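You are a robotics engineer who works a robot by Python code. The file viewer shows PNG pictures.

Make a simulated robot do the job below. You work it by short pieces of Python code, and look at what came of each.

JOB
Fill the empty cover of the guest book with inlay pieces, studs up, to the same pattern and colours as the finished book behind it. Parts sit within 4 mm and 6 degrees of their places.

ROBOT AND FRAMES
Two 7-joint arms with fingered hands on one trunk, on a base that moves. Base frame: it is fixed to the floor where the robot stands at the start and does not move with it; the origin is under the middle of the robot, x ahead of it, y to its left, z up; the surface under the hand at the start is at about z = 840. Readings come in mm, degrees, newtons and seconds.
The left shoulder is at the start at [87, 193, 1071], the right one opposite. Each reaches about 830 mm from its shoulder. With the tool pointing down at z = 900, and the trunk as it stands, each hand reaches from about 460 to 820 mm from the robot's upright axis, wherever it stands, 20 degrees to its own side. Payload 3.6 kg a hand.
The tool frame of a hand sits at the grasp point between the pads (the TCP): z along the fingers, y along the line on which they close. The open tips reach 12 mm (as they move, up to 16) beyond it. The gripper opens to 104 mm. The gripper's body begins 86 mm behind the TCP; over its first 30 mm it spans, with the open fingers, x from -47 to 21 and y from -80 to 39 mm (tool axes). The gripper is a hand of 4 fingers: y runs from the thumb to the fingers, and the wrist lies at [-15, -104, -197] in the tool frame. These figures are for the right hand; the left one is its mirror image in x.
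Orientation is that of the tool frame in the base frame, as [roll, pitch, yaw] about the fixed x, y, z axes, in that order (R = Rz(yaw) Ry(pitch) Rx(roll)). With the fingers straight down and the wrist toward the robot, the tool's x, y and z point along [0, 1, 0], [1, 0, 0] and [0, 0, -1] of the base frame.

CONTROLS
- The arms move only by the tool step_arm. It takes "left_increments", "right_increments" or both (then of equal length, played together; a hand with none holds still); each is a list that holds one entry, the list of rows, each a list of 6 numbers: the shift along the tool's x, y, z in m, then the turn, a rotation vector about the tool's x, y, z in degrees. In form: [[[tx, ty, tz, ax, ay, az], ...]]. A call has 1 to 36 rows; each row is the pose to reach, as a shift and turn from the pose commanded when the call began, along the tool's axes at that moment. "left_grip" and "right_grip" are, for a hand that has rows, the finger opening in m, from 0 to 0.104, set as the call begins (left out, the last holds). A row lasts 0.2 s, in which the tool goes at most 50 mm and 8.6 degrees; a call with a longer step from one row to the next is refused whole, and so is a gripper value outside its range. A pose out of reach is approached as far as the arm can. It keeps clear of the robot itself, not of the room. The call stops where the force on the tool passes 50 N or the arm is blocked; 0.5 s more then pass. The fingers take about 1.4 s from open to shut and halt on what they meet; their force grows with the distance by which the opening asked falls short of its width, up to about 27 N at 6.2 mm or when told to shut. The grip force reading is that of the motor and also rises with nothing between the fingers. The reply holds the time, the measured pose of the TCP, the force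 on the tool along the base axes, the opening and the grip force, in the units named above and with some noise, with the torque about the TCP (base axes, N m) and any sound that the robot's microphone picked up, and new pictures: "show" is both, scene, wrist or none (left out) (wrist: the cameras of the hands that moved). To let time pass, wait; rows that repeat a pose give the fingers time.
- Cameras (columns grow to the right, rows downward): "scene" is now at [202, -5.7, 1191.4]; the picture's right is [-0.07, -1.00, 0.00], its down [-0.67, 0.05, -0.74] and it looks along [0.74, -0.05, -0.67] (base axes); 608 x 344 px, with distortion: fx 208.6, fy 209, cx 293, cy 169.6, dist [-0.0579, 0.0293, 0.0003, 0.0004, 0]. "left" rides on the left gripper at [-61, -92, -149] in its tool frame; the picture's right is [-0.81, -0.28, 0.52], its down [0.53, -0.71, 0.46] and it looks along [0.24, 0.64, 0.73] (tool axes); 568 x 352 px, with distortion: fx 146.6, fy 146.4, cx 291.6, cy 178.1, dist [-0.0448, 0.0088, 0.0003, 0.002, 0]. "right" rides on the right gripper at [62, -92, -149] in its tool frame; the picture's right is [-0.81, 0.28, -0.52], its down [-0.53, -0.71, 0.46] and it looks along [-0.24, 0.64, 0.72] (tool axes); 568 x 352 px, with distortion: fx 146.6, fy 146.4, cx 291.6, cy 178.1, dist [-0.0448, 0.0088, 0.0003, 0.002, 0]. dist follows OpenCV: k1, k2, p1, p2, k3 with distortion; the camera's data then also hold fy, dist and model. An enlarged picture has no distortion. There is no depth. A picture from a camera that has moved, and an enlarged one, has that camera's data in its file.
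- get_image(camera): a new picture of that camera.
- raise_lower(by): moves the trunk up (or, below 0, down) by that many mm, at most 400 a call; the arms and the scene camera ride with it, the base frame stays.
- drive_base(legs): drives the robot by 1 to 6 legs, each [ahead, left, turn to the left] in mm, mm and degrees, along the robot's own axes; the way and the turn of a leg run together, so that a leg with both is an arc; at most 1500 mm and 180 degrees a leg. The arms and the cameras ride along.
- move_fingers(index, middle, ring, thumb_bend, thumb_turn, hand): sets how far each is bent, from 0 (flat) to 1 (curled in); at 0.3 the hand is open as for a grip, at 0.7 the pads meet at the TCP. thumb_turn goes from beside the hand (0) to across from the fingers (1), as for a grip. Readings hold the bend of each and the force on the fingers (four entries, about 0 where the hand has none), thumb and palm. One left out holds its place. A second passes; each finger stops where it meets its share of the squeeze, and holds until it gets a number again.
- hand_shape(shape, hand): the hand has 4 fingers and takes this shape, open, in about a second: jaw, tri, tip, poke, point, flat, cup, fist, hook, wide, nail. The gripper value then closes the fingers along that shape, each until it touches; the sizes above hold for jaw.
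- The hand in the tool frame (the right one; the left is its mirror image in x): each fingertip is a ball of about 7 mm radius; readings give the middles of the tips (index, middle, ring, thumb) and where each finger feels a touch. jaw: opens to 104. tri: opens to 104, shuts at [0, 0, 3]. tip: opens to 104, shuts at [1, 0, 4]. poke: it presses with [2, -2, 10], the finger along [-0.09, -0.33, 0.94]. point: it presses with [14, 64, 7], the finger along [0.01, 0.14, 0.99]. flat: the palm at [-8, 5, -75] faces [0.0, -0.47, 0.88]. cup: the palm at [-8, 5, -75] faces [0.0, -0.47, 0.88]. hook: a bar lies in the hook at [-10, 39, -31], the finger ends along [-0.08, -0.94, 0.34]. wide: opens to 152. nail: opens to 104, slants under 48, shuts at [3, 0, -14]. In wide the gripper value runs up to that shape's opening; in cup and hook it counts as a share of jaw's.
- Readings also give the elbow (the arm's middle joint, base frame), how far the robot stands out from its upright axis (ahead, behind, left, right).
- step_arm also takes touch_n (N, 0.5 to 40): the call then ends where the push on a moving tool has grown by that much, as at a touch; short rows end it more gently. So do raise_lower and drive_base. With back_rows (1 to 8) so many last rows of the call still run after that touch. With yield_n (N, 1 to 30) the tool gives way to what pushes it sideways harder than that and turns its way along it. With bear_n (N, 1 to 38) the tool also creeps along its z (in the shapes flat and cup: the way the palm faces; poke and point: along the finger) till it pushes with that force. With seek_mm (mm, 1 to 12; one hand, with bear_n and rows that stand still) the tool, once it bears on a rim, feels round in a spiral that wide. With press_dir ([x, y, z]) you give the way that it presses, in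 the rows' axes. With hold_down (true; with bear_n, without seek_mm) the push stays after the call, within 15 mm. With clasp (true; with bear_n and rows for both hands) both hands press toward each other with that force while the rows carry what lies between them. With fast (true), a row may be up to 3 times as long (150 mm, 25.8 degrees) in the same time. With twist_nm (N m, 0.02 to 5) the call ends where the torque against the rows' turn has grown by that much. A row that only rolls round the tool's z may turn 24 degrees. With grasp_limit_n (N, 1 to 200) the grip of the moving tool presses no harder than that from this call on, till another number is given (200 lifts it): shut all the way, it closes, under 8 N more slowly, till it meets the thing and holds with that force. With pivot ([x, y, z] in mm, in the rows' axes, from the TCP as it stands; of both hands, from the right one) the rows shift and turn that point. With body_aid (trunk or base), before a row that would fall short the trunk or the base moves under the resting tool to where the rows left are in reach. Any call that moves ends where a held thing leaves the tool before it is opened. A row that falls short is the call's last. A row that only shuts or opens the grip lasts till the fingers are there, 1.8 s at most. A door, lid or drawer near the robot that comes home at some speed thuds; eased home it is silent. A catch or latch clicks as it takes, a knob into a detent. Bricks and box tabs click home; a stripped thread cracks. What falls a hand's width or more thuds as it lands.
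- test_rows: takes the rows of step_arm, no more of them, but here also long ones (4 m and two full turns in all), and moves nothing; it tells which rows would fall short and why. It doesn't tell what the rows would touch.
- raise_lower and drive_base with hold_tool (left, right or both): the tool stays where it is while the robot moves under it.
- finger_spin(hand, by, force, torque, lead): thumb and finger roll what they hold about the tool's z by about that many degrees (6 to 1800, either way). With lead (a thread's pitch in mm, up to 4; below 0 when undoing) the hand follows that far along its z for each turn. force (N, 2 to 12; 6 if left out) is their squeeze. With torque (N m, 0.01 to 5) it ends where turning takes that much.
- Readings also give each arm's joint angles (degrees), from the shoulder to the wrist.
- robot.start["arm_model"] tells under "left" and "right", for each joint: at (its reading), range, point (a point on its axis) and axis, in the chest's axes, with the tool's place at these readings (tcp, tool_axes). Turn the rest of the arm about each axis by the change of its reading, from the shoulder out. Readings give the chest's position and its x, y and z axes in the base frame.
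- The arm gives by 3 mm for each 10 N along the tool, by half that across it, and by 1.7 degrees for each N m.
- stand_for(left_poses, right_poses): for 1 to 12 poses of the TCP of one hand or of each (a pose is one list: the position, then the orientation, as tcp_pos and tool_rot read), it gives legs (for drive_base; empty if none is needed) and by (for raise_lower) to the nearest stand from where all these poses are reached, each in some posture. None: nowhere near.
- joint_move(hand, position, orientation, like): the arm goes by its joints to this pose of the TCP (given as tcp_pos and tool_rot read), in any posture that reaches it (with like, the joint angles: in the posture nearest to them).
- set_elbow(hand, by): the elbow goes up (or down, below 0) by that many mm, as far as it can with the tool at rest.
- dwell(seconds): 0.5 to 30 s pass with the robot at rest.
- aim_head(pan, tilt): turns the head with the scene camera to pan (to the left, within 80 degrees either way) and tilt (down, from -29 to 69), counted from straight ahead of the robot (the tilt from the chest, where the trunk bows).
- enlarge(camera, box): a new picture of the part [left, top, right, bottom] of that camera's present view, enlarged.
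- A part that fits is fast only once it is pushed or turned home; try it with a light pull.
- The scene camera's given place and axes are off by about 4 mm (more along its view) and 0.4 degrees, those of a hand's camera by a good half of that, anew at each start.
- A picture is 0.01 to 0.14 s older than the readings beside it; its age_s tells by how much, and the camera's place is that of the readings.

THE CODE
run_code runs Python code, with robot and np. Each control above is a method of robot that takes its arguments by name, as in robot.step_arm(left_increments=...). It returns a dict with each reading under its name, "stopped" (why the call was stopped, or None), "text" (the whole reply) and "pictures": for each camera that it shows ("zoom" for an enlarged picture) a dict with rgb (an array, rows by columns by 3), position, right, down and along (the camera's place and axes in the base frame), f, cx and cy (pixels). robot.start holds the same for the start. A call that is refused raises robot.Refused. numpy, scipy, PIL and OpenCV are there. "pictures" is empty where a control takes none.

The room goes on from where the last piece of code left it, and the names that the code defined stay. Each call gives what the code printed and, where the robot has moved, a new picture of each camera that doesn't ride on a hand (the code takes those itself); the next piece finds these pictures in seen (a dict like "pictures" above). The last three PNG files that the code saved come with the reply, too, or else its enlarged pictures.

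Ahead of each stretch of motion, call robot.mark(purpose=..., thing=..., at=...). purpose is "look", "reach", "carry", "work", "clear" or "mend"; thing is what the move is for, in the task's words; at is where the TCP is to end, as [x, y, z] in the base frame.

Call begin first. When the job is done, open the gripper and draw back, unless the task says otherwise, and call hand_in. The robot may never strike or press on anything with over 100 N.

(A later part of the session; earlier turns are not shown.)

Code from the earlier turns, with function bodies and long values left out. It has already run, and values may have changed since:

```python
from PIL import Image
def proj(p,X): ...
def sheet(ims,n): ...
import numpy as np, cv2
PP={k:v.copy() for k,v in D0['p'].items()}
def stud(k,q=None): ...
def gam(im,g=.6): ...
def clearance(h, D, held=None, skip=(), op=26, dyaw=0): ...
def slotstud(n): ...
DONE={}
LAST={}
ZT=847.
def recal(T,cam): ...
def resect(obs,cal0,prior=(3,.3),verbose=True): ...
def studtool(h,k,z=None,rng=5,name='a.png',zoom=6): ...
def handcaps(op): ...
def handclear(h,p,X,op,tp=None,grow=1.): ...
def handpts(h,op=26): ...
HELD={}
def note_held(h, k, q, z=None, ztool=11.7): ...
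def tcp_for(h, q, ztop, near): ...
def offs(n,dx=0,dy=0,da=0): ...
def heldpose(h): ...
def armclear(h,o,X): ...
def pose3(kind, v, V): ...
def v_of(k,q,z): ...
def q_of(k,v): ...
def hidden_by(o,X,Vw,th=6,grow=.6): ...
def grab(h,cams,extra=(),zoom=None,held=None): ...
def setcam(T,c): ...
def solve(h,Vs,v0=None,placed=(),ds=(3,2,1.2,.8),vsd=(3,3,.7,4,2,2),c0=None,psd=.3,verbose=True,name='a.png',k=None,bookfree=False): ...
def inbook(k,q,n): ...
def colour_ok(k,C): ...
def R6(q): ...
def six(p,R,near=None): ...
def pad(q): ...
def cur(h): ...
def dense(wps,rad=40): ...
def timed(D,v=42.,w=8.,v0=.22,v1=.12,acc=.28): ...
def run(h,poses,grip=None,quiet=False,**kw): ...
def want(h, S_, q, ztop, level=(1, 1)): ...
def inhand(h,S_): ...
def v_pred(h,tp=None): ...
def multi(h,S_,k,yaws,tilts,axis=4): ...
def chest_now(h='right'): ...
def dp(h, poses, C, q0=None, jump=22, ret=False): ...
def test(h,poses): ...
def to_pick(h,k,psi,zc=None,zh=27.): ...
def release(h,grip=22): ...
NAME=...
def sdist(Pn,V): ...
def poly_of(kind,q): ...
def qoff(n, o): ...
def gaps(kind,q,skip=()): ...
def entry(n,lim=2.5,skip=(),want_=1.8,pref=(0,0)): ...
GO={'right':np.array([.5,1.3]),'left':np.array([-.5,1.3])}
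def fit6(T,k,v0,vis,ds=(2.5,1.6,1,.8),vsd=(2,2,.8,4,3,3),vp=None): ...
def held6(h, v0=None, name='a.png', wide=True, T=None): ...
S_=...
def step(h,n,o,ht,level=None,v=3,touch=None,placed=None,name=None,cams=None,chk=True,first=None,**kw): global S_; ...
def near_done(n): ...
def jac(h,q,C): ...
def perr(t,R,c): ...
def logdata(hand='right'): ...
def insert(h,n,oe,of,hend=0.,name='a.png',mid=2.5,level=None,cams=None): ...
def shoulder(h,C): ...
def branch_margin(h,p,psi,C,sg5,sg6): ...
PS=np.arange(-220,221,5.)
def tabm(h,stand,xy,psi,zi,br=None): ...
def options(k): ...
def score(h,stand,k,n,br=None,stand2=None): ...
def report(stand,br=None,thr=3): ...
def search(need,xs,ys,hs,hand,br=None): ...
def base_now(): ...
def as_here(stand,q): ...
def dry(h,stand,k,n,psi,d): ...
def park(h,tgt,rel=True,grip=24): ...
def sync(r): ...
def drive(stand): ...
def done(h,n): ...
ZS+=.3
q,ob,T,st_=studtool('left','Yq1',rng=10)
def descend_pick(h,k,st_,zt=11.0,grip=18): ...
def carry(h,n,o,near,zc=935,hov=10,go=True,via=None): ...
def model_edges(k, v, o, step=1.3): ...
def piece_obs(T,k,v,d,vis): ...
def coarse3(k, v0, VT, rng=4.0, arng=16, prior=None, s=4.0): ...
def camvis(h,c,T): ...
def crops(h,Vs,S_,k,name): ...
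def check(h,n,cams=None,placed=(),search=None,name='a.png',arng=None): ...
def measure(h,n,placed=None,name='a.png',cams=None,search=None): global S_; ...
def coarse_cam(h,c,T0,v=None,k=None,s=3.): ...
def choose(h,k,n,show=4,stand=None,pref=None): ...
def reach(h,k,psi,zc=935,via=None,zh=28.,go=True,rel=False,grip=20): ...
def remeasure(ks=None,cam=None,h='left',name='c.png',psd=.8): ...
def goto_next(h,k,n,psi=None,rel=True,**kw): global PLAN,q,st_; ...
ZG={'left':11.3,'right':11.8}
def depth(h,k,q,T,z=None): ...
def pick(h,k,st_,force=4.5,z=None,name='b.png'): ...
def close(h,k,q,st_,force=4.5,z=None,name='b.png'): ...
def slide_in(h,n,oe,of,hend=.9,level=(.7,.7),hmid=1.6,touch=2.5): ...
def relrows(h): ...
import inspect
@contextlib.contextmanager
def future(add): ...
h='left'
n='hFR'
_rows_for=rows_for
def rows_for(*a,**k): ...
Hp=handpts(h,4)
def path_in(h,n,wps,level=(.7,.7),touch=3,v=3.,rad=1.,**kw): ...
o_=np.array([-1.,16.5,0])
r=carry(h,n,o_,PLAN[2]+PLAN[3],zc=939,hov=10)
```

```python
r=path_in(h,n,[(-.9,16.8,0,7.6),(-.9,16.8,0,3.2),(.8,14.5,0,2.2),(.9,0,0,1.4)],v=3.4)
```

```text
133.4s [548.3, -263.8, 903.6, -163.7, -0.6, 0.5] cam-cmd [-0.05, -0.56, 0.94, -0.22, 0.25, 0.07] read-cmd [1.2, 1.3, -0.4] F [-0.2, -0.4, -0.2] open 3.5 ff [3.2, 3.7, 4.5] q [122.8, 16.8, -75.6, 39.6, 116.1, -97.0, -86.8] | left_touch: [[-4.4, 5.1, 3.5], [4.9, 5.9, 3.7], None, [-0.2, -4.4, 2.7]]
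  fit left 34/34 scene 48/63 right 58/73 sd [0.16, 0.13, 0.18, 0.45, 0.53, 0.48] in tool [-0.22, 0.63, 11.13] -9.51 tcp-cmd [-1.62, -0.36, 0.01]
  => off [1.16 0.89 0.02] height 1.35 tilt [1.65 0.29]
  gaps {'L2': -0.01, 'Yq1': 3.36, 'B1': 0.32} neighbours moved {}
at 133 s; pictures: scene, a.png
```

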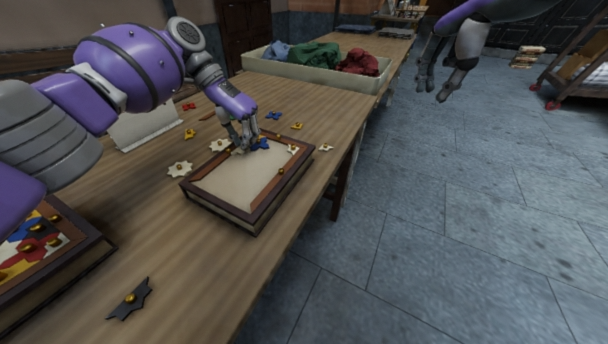

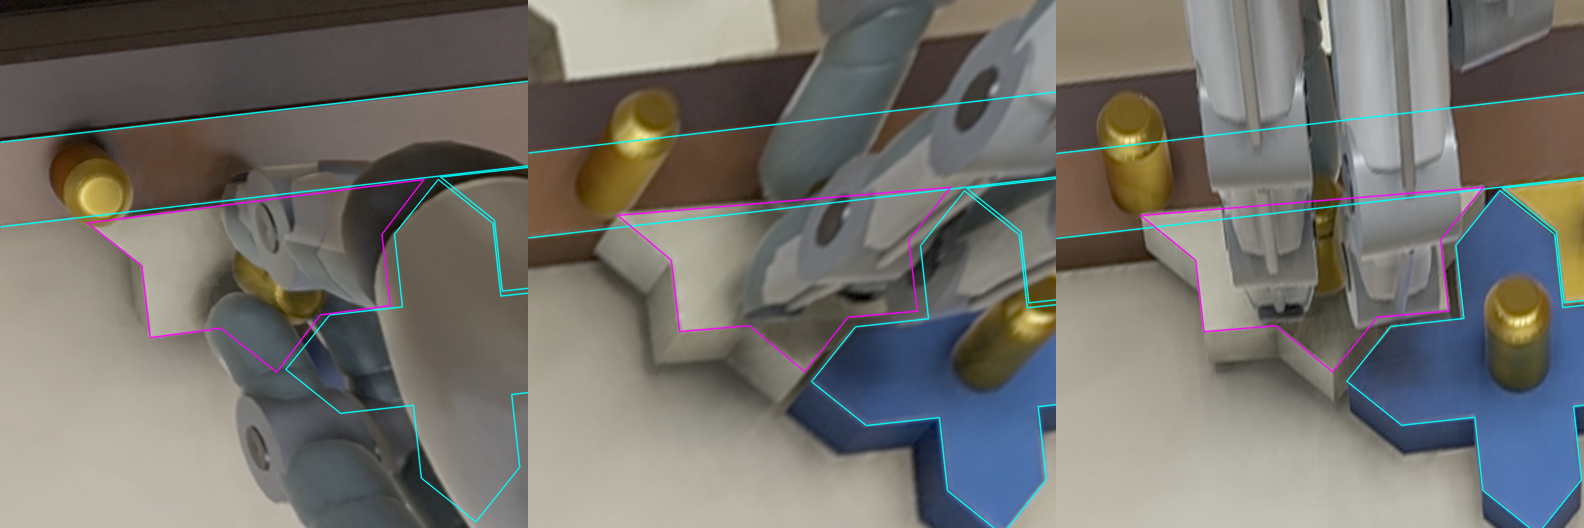

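```python
step(h,n,np.array([1.2,-.6,0]),.9,v=2,touch=3,level=(.7,.7))
if abs(S_['off'][:2]).max()<2 and S_['v'][2]-ZS<1.8:
    done(h,n);ok=goto_next(h,'Yh1','hNR',psi=-55,zc=945);print(ok,PLAN)
```

```text
step [0.17, -1.26, -0.45, -0.03, -1.16, -0.21]
134.2s [548.4, -265.1, 903.2, -163.7, -1.7, 0.3] cam-cmd [-0.49, 0.47, -0.86, -0.22, -0.06, 0.05] read-cmd [1.0, -0.1, 0.3] F [-0.5, 0.4, -0.7] open 3.5 ff [3.1, 3.7, 4.5] q [122.3, 18.3, -75.1, 42.5, 116.0, -95.5, -86.4] | left_touch: [[-4.0, 5.4, 3.4], [5.0, 6.2, 4.2], None, [0.0, -4.6, 2.4]]
  fit left 31/31 scene 44/53 right 60/67 sd [0.17, 0.13, 0.19, 0.49, 0.56, 0.49] in tool [-0.18, 0.62, 11.15] -9.47 tcp-cmd [-1.73, 0.38, -0.3]
  => off [1.17 0.06 0.09] height 0.57 tilt [0.41 0.1 ]
  gaps {'L2': -0.06, 'Yq1': 2.54, 'B1': 0.35} neighbours moved {}
   Yh1 hNR score 48.4 psi -60 turn -123 margin 21 ('sample', 50.1) ('L1', 8.3)
   Yh1 hNR score 48.3 psi -65 turn -123 margin 18 ('sample', 53.8) ('L1', 6.9)
   Yh1 hNR score 48.3 psi -55 turn -123 margin 24 ('sample', 46.4) ('L1', 9.8)
reach Yh1 24 rows [('Wh1', 10.2), ('B1', 11.5), ('book', 14.8)] every row is in reach
140.3s [802.4, 302.7, 875.0, -55.0, 0.0, 0.0] cam-cmd [1.38, 0.14, 0.68, 0.04, 0.22, -0.27] read-cmd [0.8, 0.9, -0.7] F [0.3, 0.3, 0.0] open 18.3 ff [0.0, 0.0, 0.0] q [121.5, 110.6, -88.0, 80.4, 114.3, -59.9, -41.4]
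Yh1 [809.7  292.11 129.81] d [-0.26 -1.52 -0.12] stud in tool [-2.45  0.43 28.67] frac 1.00 n 74 mean 0.01
  placed: far [0.6, -0.3, -0.1]; right [-0.1, -0.5, -0.1]; near [-0.3, 0.2, -0.0]; qFR [0.9, -1.0, -0.2]; qNR [-0.4, -0.6, 0.6]; cFR [0.4, -1.1, 0.1] moved [-0.7, 0.1, 1.0]; hFR [1.0, -0.1, 0.0]
True ('Yh1', 'hNR', -55, -123)
at 140 s; pictures: scene, a.png, b.png, c.png
```

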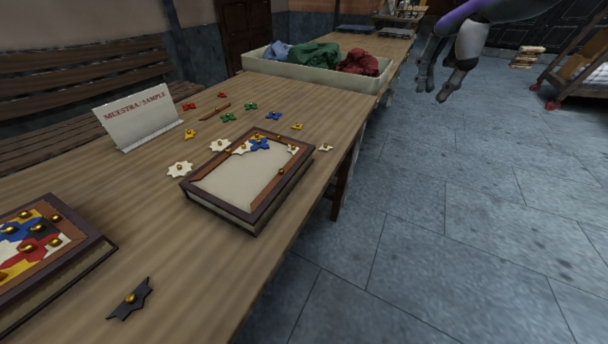

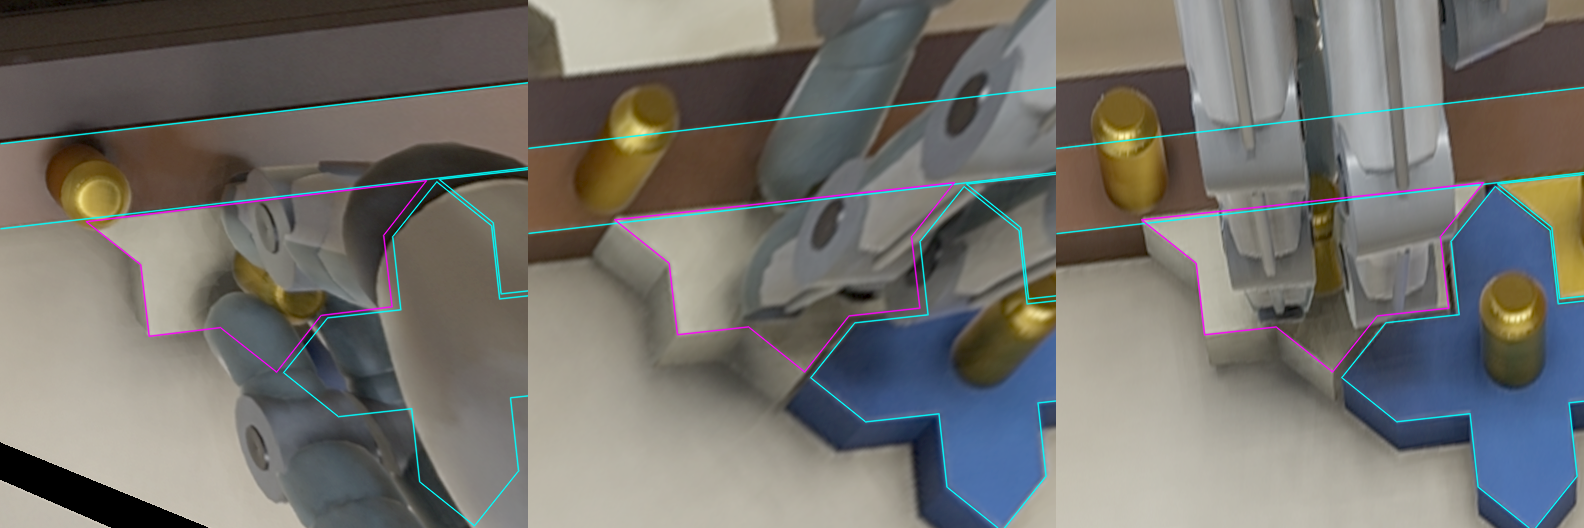

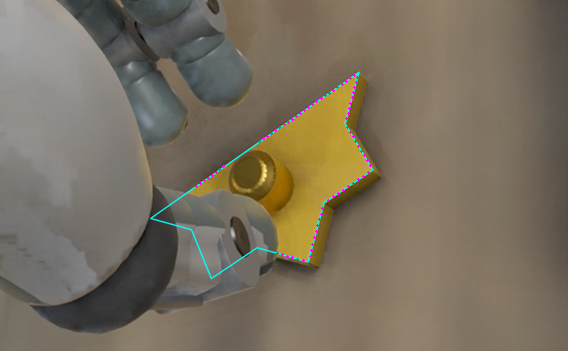

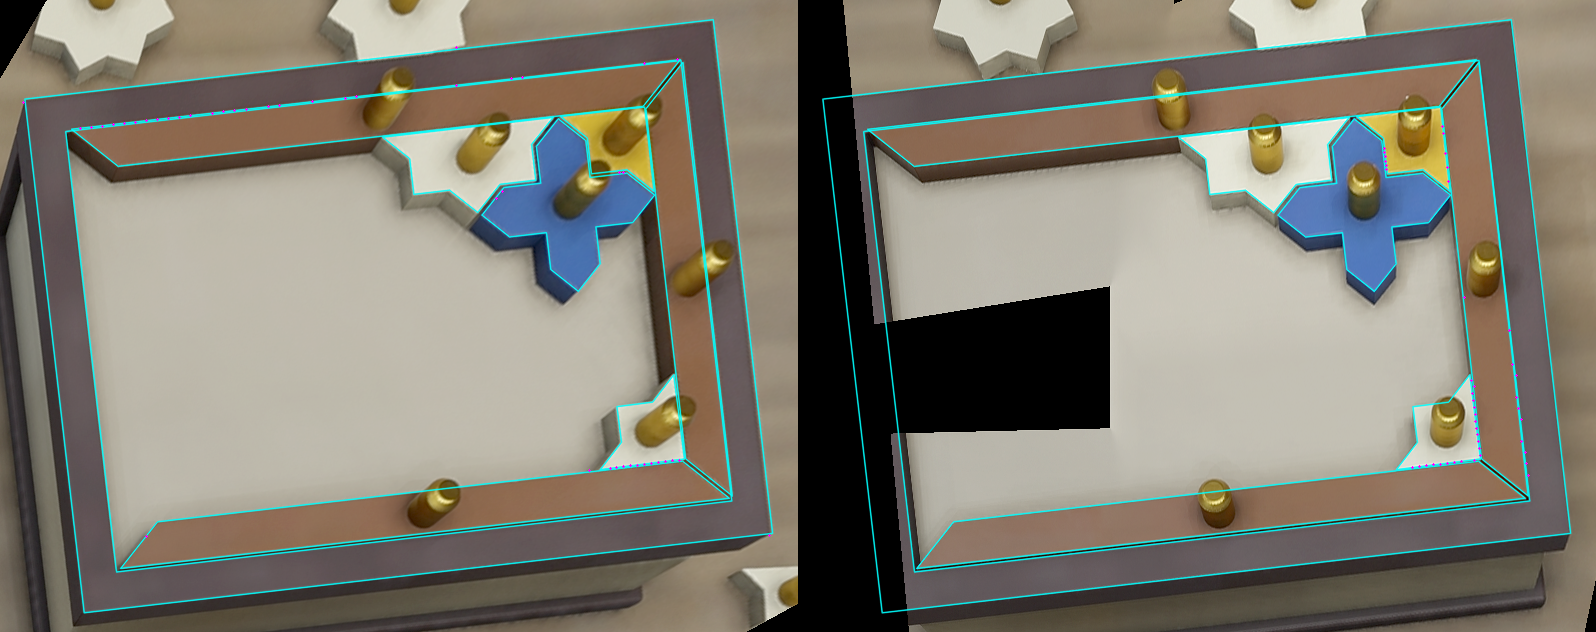

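```python
k='Yh1';n='hNR'
r=pick(h,k,st_)
if r:
    o_=np.array([3.,2.5,0]);r=carry(h,n,o_,PLAN[2]+PLAN[3],zc=948,hov=10)
    if r: measure(h,n,search=True)
```

```text
141.8s [800.5, 302.2, 857.9, -55.0, 0.1, -0.1] cam-cmd [-0.76, -0.25, -1.02, -0.04, 0.17, -0.09] read-cmd [2.3, 0.4, 0.6] F [0.2, -0.3, -0.5] open 16.9 ff [0.1, 0.0, 0.1] q [121.4, 110.9, -91.1, 81.1, 115.4, -56.9, -42.5]
Yh1 [807.04 292.22 129.69] d [-2.66  0.11 -0.12] stud in tool [-0.59  0.42  9.96] frac 0.98 n 42 mean -0.05
  z cam 10.0 read 11.8 vision 10.5 (43) -> 10.7
142.9s [800.5, 302.2, 857.9, -55.0, 0.1, -0.1] cam-cmd [-0.82, -0.38, -0.54, -0.05, 0.13, -0.06] read-cmd [2.3, 0.4, 1.1] F [0.4, -1.1, 1.5] open 10.5 ff [2.6, 2.8, 4.6] q [121.4, 110.9, -91.0, 81.1, 115.4, -56.9, -42.5] | left_mean force: [0.2, 0.02, 0.74] | left_touch: [[-13.0, 14.1, 12.4], [3.2, 11.8, 11.9], None, [-0.5, -19.1, 11.9]]
held Yh1 [-0.13  0.85 11.3 ] -175.3
  in hand Yh1 [-0.53  0.48 11.37] dyaw -176.46 normal in tool [0.4 0.1] fit 41/42
carry Yh1 hNR [ 444.3 -274.9  912.5 -177.     0.     0. ] 27 rows {'hand': [('book', 10.7), ('L1', 14.5), ('sample', 31.6)], 'piece': [('book', 4.1), ('L1', 6.1), ('Wq1', 18.2)]} every row is in reach
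149.3s [444.3, -274.9, 912.5, -177.0, 0.0, 0.0] cam-cmd [0.0, 0.0, 0.0, 0.0, 0.0, 0.0] read-cmd [-0.3, -0.0, 0.5] F [0.3, 0.1, -0.1] open 0.0 ff [0.1, 0.1, 0.0] q [123.4, 13.6, -77.2, 56.0, 118.9, -94.8, -80.5] | stopped in row 27 (left hand): the held thing left the tool; the commanded pose is now the measured one
at 149 s; pictures: scene, b.png
```

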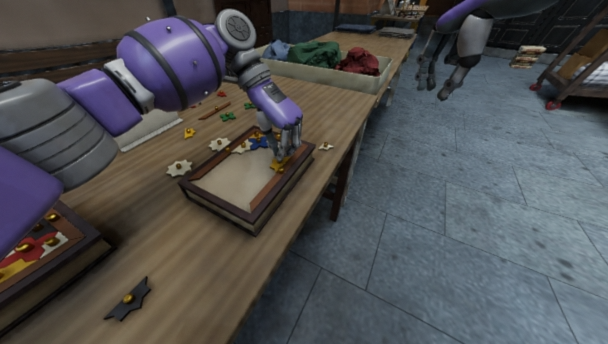

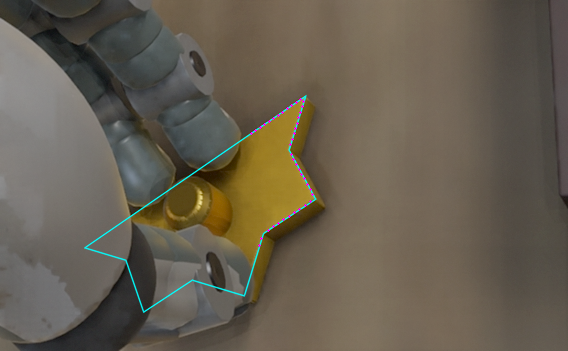

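```python
print(LAST['left'][0]['text'][:1800])
ims=[]
for c in('left','scene','right'):
    p=robot.get_image(camera=c)['pictures'][c];uv=proj(p,np.array([[440,-275,893.]]))[0];w={'left':110,'scene':45,'right':55}[c]
    z=robot.enlarge(camera=c,box=[int(uv[0]-w),int(uv[1]-w*.62),int(uv[0]+w),int(uv[1]+w*.62)])['pictures']['zoom']['rgb'];ims.append(cv2.resize(gam(z,.7),(780,484)))
Image.fromarray(sheet(ims,2)).save('a.png')
```

```text
clock: 149.3
left_tcp_pos: [443.5, -273.9, 912.5]
left_tool_rot: [180.0, -0.2, -87.1]
left_force: [0.3, 0.1, -0.1]
left_ft_torque: [0.01, -0.04, 0.0]
left_opening: 0.0
left_gripper_force: 2.4
left_shape: tri
left_bend: [0.68, 0.7, 0.95, 0.7, 1.0]
left_finger forces: [0.1, 0.1, 0.0, 0.0, 0.0, 0.0]
left_fingertips: [[-8.9, 5.5, 5.0], [8.9, 6.0, 3.1], [24.5, -7.5, -56.3], [0.0, -7.3, 2.7]]
left_joint angles: [123.4, 13.6, -77.2, 56.0, 118.9, -94.8, -80.5]
left_elbow: [529.2, 2.5, 1068.9]
right_tcp_pos: [224.3, -411.7, 1059.5]
right_tool_rot: [-179.7, -0.1, 44.7]
right_force: [-0.9, 1.2, -0.8]
right_ft_torque: [0.01, 0.01, 0.01]
right_opening: 22.2
right_gripper_force: 0.1
right_shape: tri
right_bend: [0.6, 0.61, 0.95, 0.61, 1.0]
right_finger forces: [0.0, 0.1, 0.0, 0.0, 0.1, 0.0]
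right_fingertips: [[8.8, 18.7, 3.2], [-8.7, 18.7, 4.3], [-25.1, -6.0, -55.6], [-0.4, -20.9, 3.6]]
right_joint angles: [151.1, 65.4, -85.5, 109.7, -93.4, 84.8, -139.8]
right_elbow: [-120.6, -315.3, 1135.3]
left joints allow a turn about the tool's z of: [30.0, -250.0]
trunk travel left (down, up): [-294.0, 243.0]
robot x, y, heading: [97.0, 155.1, -50.3]
stands out: [690.0, 285.0, 312.0, 532.0]
chest position: [136.3, 100.3, 1076.1]
chest axes: [[0.5265, -0.6332, -0.5673], [0.7689, 0.6394, 0.0], [0.3627, -0.4362, 0.8235]]
head pan, tilt: [-3.9, 42.4]
stopped in row 27 (left hand): the held thing left the tool; the commanded pose is now the measured one
at 149 s; pictures: a.png
```

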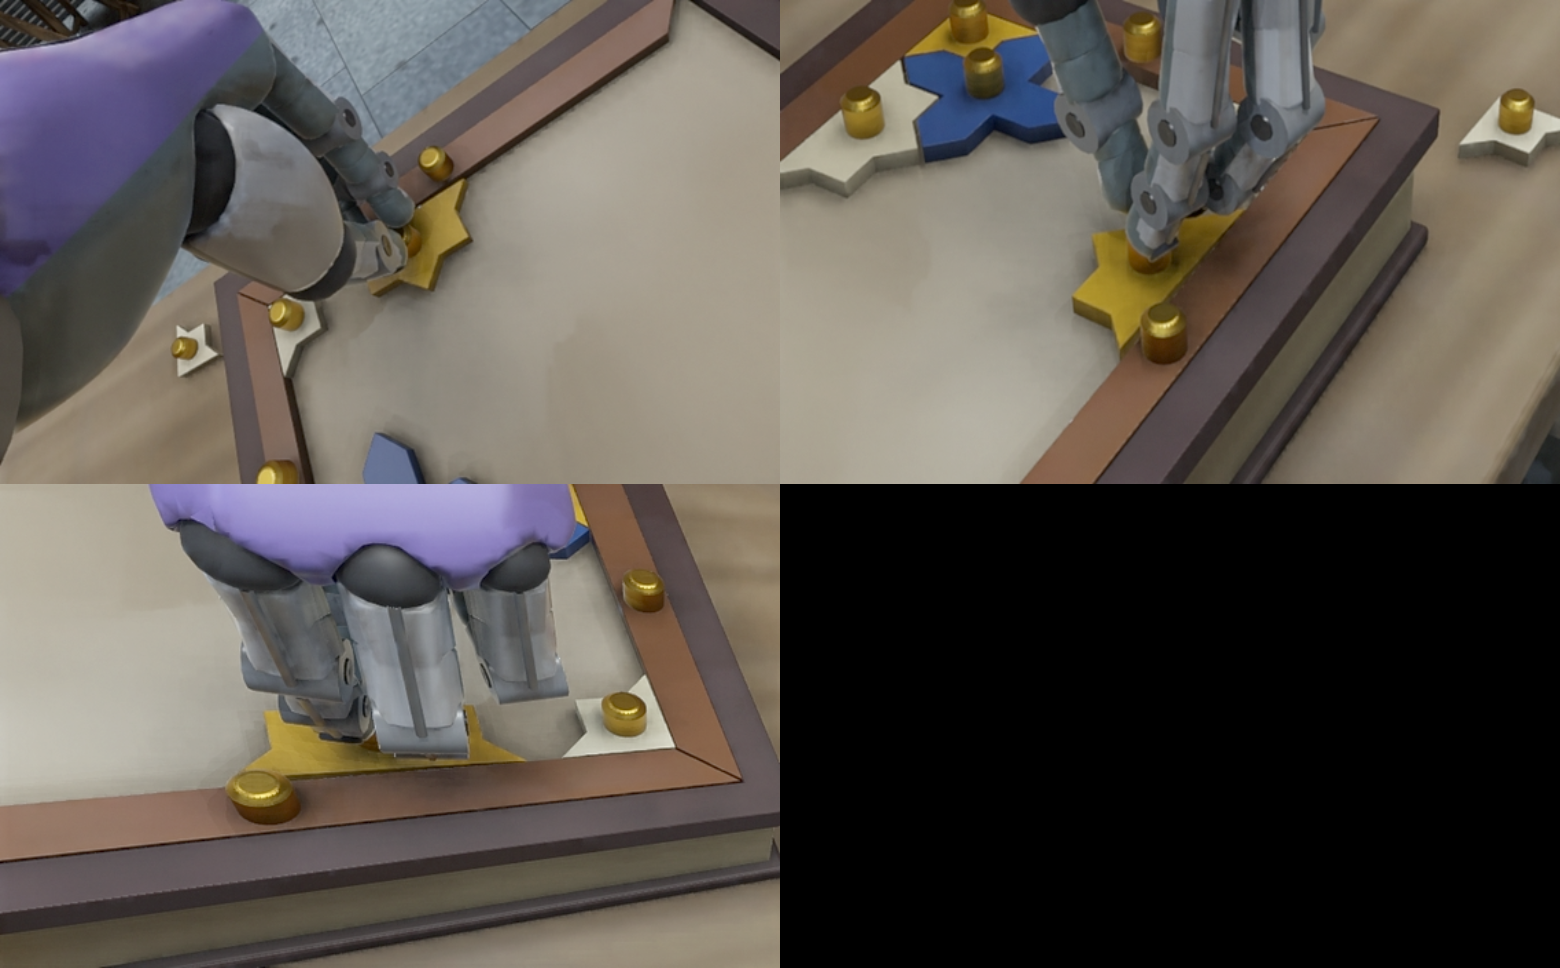

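```python
HELD.pop(h,None);PP[k]=qoff(n,(1.5,4,0))
q,ob,T,st_=studtool(h,k,z=ZS,rng=7,name='b.png');PP[k]=q;print(inbook(k,q,n))
DONE[k]=n;S=remeasure(cam=['left','scene','right'],h=h,psd=1.2);print(inbook(k,PP[k],n));print(gaps('half',PP[k],skip=[k]))
```

```text
Yh1 [ 432.44 -270.98    4.22] d [ 2.02  3.43 -2.36] stud in tool [-3.81 -0.25 20.22] frac 0.92 n 56 mean -0.08
[ 3.88820583  6.68481504 -2.36400838]
  placed: far [0.6, -0.5, 0.1]; right [0.0, -0.5, -0.1]; near [-0.4, 0.2, 0.0]; qFR [0.8, -0.9, -0.2]; qNR [-0.4, -0.6, 0.7]; cFR [0.2, -1.0, 0.1]; hFR [0.9, -0.1, 0.0] fit 99/181; hNR [4.6, 6.1, -1.8] moved [0.7, -0.5, 0.5] fit 33/106
[ 4.61214896  6.13781771 -1.83166879]
{'wall': np.float64(20.53835212335138), 'L1': np.float64(4.578250981828134)}
at 149 s; pictures: b.png, c.png
```

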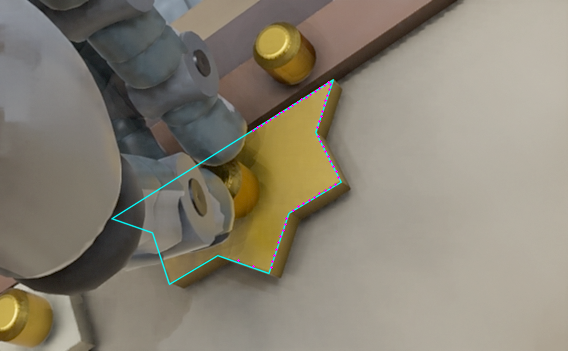

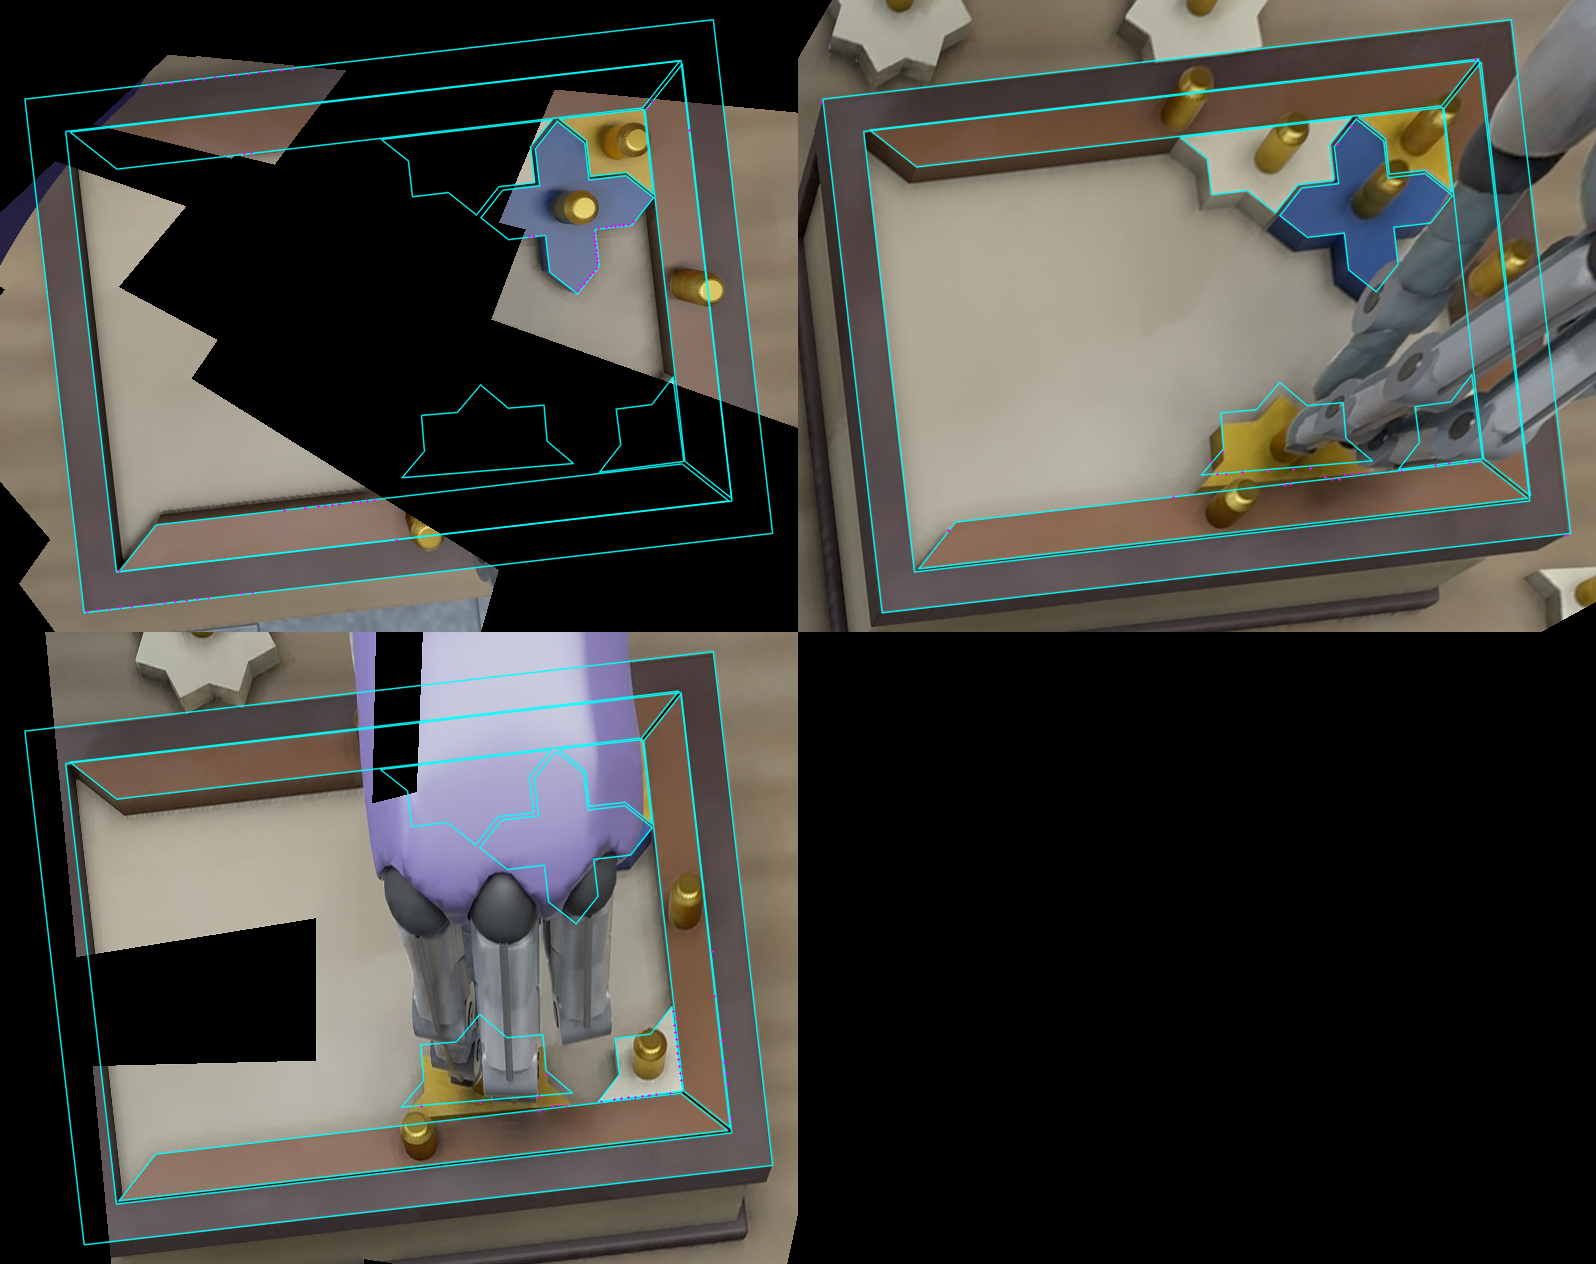

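```python
DONE.pop(k);GO0=GO[h].copy();note_held(h,k,q,z=ZS,ztool=20.5);GO[h]=HELD[h]['s'][:2].copy()
measure(h,n,search=True);GO[h]=GO0;print(S_['tcp'][0],HELD[h]['s'])
```

```text
held Yh1 [-3.71 -0.1  20.5 ] -178.65
  fit left 51/51 scene 60/60 right 59/59 sd [0.11, 0.11, 0.13, 0.28, 0.4, 0.53] in tool [-3.68, 0.33, 21.09] -178.57 tcp-cmd [-2.52, -0.65, 0.39]
  => off [ 0.33  6.22 -2.2 ] height 0.06 tilt [-0.44  0.21]
  gaps {'L1': 0.1} neighbours moved {}
[ 441.31735289 -274.52674858  912.34354058] [-3.67831216  0.33162187 21.08967563]
at 149 s; pictures: a.png
```

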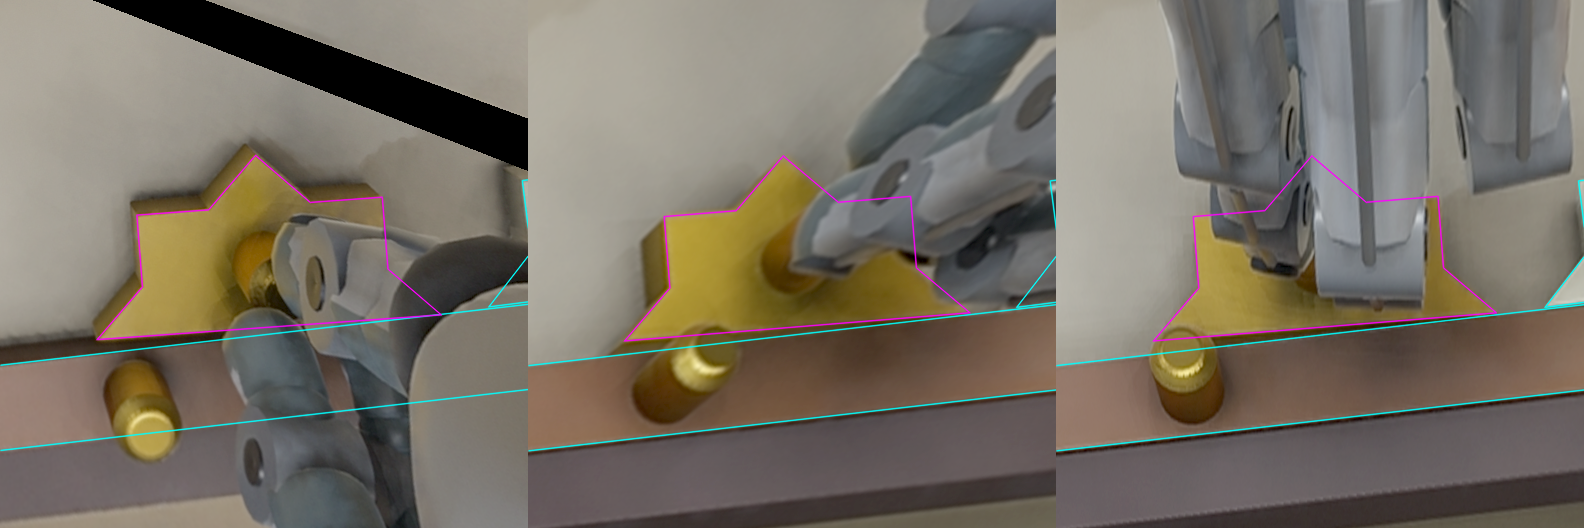

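```python
_close=close
def close(h,k,q,st_,force=4.5,z=None,name='b.png'):
    r=_close(h,k,q,st_,force,z,name)
    if r and (r[h+'_opening']>5.8 or max([t[2] for t in r.get(h+'_touch',[]) if t])>11): print('TIPS ON THE PLATE, NOT THE STUD');return None
    return r
def pick(h,k,st_,force=4.5,z=None,name='b.png'):
    zt=ZG[h];r=descend_pick(h,k,st_,zt+.15)
    q,ob,T,st_=studtool(h,k,z=z,rng=2,name=None);PP[k]=q;ff=max(r[h+'_finger forces'][i] for i in(0,1,4));zr=r[h+'_tcp_pos'][2]-(ZT if z is None else z)+.3
    zv,n=depth(h,k,q,T,z);ze=.5*st_[2]+.2*zr+.3*np.clip(zv,st_[2]-2,st_[2]+2);print('  z cam %.1f read %.1f vision %.1f (%d) -> %.1f'%(st_[2],zr,zv,n,ze));dz=0
    if ff<.25 and ze>zt+.7: dz=-min(2.5,ze-zt)
    if ff<.25 and ze<zt-.55: dz=min(1.5,zt-ze)
    if dz:
        c=cur(h);r=run(h,[c+[0,0,dz,0,0,0]],touch_n=2.5);q,ob,T,st_=studtool(h,k,z=z,rng=2,name=None);PP[k]=q
    if abs(st_[0]-GO[h][0])>2.8 or ob['frac']<.5 or st_[2]>zt+2.2: print('NOT CLOSED');return None
    return close(h,k,q,st_,force,z,name)
s_=HELD[h]['s'].copy();HELD.pop(h);Rt=S_['tcp'][1];c=cur(h);tgt=c+np.r_[Rt@(s_-np.r_[GO[h],11.5]),0,0,0];print(c,tgt)
robot.mark(purpose='mend',thing=NAME[k],at=[float(v) for v in tgt[:3]])
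rows=[c+[0,0,.5,0,0,0],c+np.r_[(tgt-c)[:2]*.5,.5,0,0,0]]+list(timed(dense([c+np.r_[(tgt-c)[:2]*.5,.5,0,0,0],np.r_[tgt[:2],c[2]-1,c[3:]],tgt],[(1.5,1.5)]),v=3.5,v0=.8,v1=.3,acc=.5))
r=run(h,rows,grip=17,touch_n=3)
q,ob,T,st_=studtool(h,k,z=ZS,rng=5,name='b.png');PP[k]=q;print(depth(h,k,q,T,ZS))
```

```text
[ 443.8337977  -273.87605065  911.95684761 -177.11149374   -0.20060619    0.02098155] [ 444.48230546 -270.2070046   902.34625563 -177.11149374   -0.20060619    0.02098155]
151.5s [444.5, -270.2, 902.3, -177.1, -0.2, 0.0] cam-cmd [0.79, -0.48, 0.22, -0.0, 0.03, -0.05] read-cmd [-1.4, -0.4, 0.1] F [0.0, 0.4, -0.3] open 19.7 ff [0.0, 0.1, 0.0] q [122.2, 14.6, -77.1, 57.7, 118.4, -94.0, -80.4]
Yh1 [ 432.54 -271.63    4.39] d [-0.69 -0.08 -0.37] stud in tool [-0.05  0.97 11.38] frac 1.00 n 47 mean -0.06
(np.float64(12.139355854496205), np.int64(47))
at 151 s; pictures: scene, b.png
```

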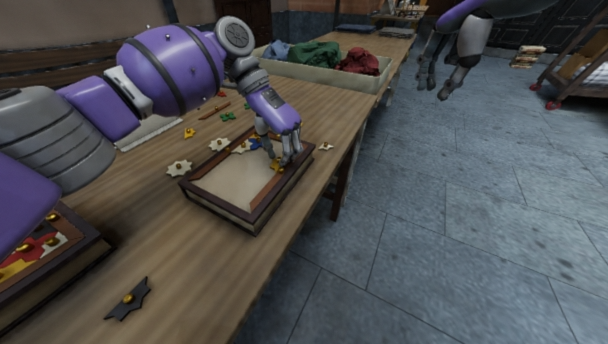

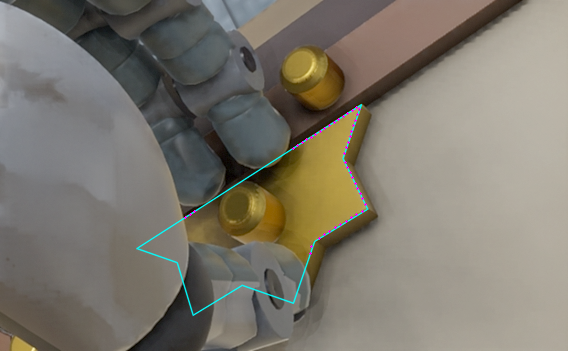

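```python
r=close(h,k,q,st_,4.5,ZS)
if r:
    measure(h,n,search=False)
    robot.mark(purpose='mend',thing=NAME[k],at=[float(v) for v in tcp_for(h,qoff(n,(-1.3,1.3,0)),ZS,-177)[:3]])
    o=S_['off'];path_in(h,n,[(o[0],o[1]-.5,o[2]/2,.9),(-.7,1.6,0,1.),(-1.6,1.2,0,.9)],v=2.2,touch=3.5)
```

```text
153.0s [444.5, -270.2, 902.3, -177.1, -0.2, 0.0] cam-cmd [0.8, -0.51, 0.67, 0.01, -0.01, -0.04] read-cmd [-1.4, -0.4, 0.6] F [0.2, -0.1, 1.2] open 4.2 ff [2.4, 2.8, 4.1] q [122.3, 14.7, -77.1, 57.7, 118.4, -94.0, -80.3] | left_mean force: [-0.08, -0.13, 0.26] | left_touch: [[-5.1, 4.2, 4.4], [5.4, 4.7, 3.6], None, [0.2, -5.8, 3.9]]
held Yh1 [-0.28  0.67 11.3 ] -178.5
  in hand Yh1 [-0.36 -0.55 11.49] dyaw -178.38 normal in tool [-0.   0.5] fit 46/49
  fit left 40/41 scene 25/28 right 30/30 sd [0.16, 0.12, 0.2, 0.4, 0.57, 0.68] in tool [-0.22, 0.03, 12.16] -178.8 tcp-cmd [-2.38, -0.66, 1.05]
  => off [ 1.66  6.34 -2.42] height 0.05 tilt [-0.37  0.15]
  gaps {'L1': 1.31} neighbours moved {}
154.1s [441.8, -275.7, 903.2, -174.7, 0.1, -0.1] cam-cmd [0.04, -1.79, 0.44, 0.06, -0.22, 0.04] read-cmd [0.8, -0.3, 1.0] F [0.4, -0.3, 0.7] open 4.5 ff [2.4, 2.6, 4.2] q [122.2, 14.4, -76.9, 57.7, 117.9, -92.6, -78.2] | left_touch: [[-5.2, 4.4, 3.7], [4.1, 3.6, 4.7], None, [0.4, -5.9, 4.3]]
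  fit left 47/48 scene 33/42 right 25/25 sd [0.12, 0.12, 0.16, 0.3, 0.44, 0.69] in tool [-0.15, -0.33, 12.39] -178.76 tcp-cmd [-1.87, -0.35, 0.63]
  => off [-0.72  1.34  0.01] height 0.25 tilt [-0.57  0.89]
  gaps {'L1': 0.24, 'Wq1': 3.55} neighbours moved {}
at 154 s; pictures: scene, b.png, a.png
```

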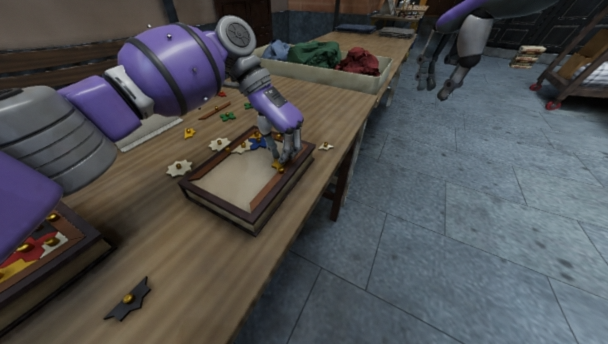

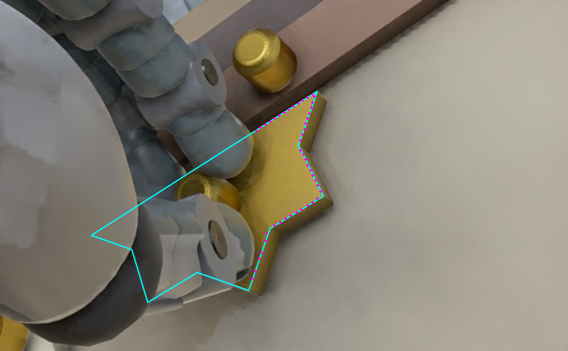

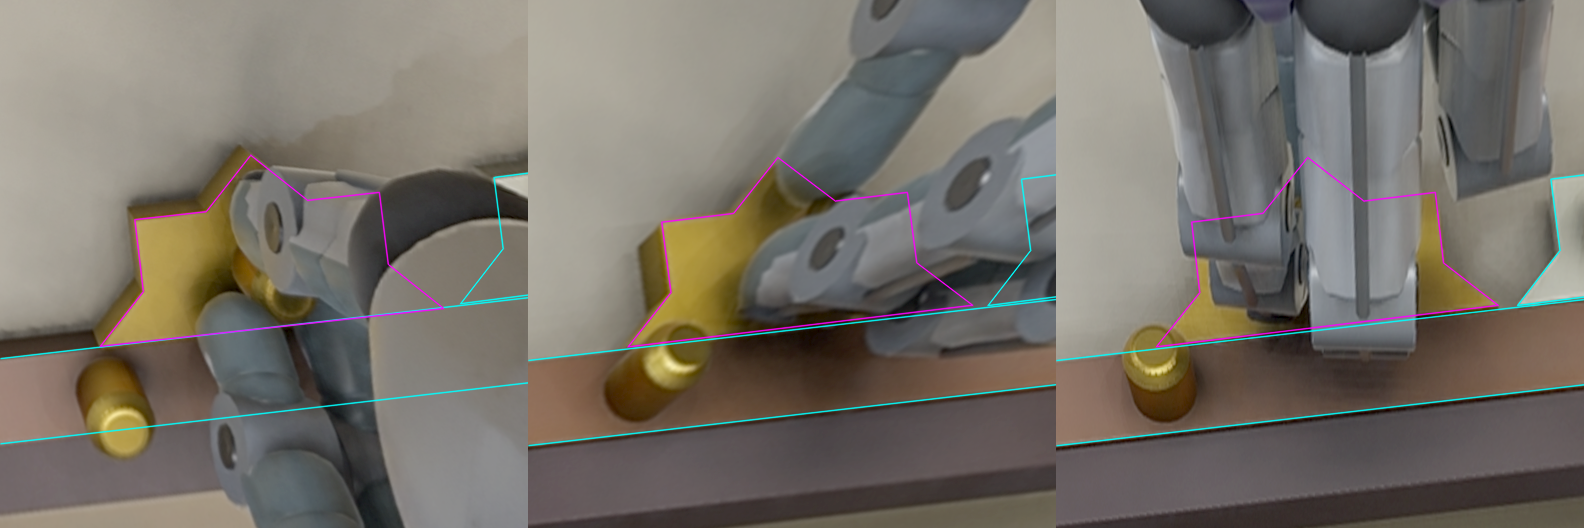

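```python
done(h,n)
b=base_now();print('pick margins here',dict(zip(PS,np.minimum(tabm(h,b,stud('K1'),PS,0),tabm(h,b,stud('K1'),PS,1)).round())).__repr__()[:0])
m0=tabm(h,b,stud('K1'),PS,0);m1=tabm(h,b,stud('K1'),PS,1)
print([(int(a),int(x),int(y)) for a,x,y in zip(PS,m0,m1) if -10<=a<=70])
for st in[(97,95,-50),(100,55,-45),(105,0,-40),(110,-50,-30),(115,-100,-25),(120,-200,-10)]:
    st=np.array(st,float);m=tabm(h,st,slotstud('hR'),PS-216,1);mp=np.minimum(tabm(h,st,stud('K1'),PS,0),tabm(h,st,stud('K1'),PS,1))
    print(st,[(int(a),int(x),int(y)) for a,x,y in zip(PS,mp,m) if 5<=a<=50])
print([(a,[x[:2] for x in clearance(h,[np.r_[slotstud('hR'),ZS+11.5,a-216]],op=16)['hand'] if x[0]!='book'][0]) for a in range(0,55,5)])
```

```text
pick margins here 
[(-10, 45, 44), (-5, 45, 45), (0, 45, 45), (5, 46, 45), (10, 46, 46), (15, 47, 45), (20, 48, 44), (25, 47, 44), (30, 47, 43), (35, 46, 43), (40, 45, 43), (45, 44, 43), (50, 42, 43), (55, 42, 43), (60, 42, 43), (65, 42, 42), (70, 43, 42)]
[ 97.  95. -50.] [(5, 43, -20), (10, 44, -19), (15, 45, -18), (20, 45, -13), (25, 46, 1), (30, 46, 14), (35, 46, 17), (40, 46, 21), (45, 45, 23), (50, 45, 26)]
[100.  55. -45.] [(5, 46, 3), (10, 46, 6), (15, 46, 9), (20, 46, 12), (25, 46, 15), (30, 46, 18), (35, 46, 20), (40, 45, 22), (45, 45, 25), (50, 45, 28)]
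[105.   0. -40.] [(5, 41, 10), (10, 42, 12), (15, 44, 14), (20, 44, 16), (25, 45, 18), (30, 45, 20), (35, 44, 22), (40, 44, 25), (45, 43, 27), (50, 42, 29)]
[110. -50. -30.] [(5, 31, 10), (10, 33, 12), (15, 35, 13), (20, 36, 15), (25, 37, 17), (30, 37, 18), (35, 36, 20), (40, 36, 22), (45, 35, 24), (50, 33, 26)]
[ 115. -100.  -25.] [(5, 16, -30), (10, 19, 12), (15, 22, 14), (20, 24, 15), (25, 25, 17), (30, 26, 19), (35, 26, 21), (40, 25, 24), (45, 24, 26), (50, 22, 28)]
[ 120. -200.  -10.] [(5, -30, -30), (10, -30, -30), (15, -30, -30), (20, -30, 15), (25, -30, 17), (30, -30, 18), (35, -30, 20), (40, -30, 22), (45, -30, 23), (50, -30, 25)]
[(0, ('S2', 1.8)), (5, ('S2', 3.1)), (10, ('S2', 4.4)), (15, ('S2', 5.7)), (20, ('S2', 6.9)), (25, ('S2', 8.2)), (30, ('S2', 9.4)), (35, ('S2', 8.4)), (40, ('S2', 7.0)), (45, ('S2', 5.5)), (50, ('S2', 4.1))]
at 154 s; pictures: none, as the robot has not moved
```

```python
r=park(h,[600,0,990,-75],grip=20)
if r and not r['stopped']:
    robot.mark(purpose='reach',thing=NAME['K1'],at=[float(v) for v in np.r_[stud('K1'),ZT+11.5]])
    drive(np.array([100,55,-45.]));print(base_now(),cur('left'),cur('right'))
    S=remeasure(h=h)
    choose(h,'K1','hR',show=4)
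```

```text
20 every row is in reach [('Yh1', 10.7, np.float64(0.0)), ('L1', 12.4, np.float64(0.0)), ('book', 14.4, np.float64(0.0))]
159.3s [600.0, 0.0, 990.0, -75.0, 0.0, 0.0] cam-cmd [-1.59, 0.28, 1.16, 0.04, -0.05, 0.0] read-cmd [-0.1, 0.9, 1.0] F [-0.8, 0.8, 0.0] open 19.5 ff [0.0, 0.0, 0.1] q [130.9, 86.2, -70.7, 124.3, 95.4, -75.0, 15.8]
leg [ 76.  -65.2] 5.299999999999997
None 161.0 [95.1, 54.4, -44.9] [146.1, 4.1, 1076.4] [579.0, 286.0, 569.0, 531.0] [614.8 -52.  990.9 -69.8   0.    0. ] [ 281.  -497.  1061.   -39.9    0.     0.1] []
[ 95.1  54.4 -44.9] [614.76304762 -51.98720045 990.85496329 -69.8081083    0.01668224   0.0167544 ] [ 280.98193724 -496.95342344 1060.97947552  -39.93169374    0.04988353    0.05241451]
  placed: far [0.6, -0.2, -0.0]; right [-0.1, -0.5, -0.0]; near [-0.3, 0.3, 0.0]; qFR [1.0, -0.9, -0.2]; qNR [-0.4, -0.5, 0.7]; cFR [0.4, -0.9, 0.1]; hFR [1.0, -0.0, 0.1]; hNR [-0.8, 1.6, 0.0]
   K1 hR score 44.7 psi 35 turn -216 margin 20 ('sample', 95.8) ('S2', 8.2)
   K1 hR score 44.6 psi 30 turn -216 margin 18 ('sample', 95.7) ('S2', 9.4)
   K1 hR score 43.9 psi 40 turn -216 margin 22 ('sample', 96.2) ('S2', 6.8)
   K1 hR score 42.0 psi 25 turn -216 margin 15 ('sample', 95.4) ('S2', 8.2)
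at 161 s; pictures: scene, c.png
```

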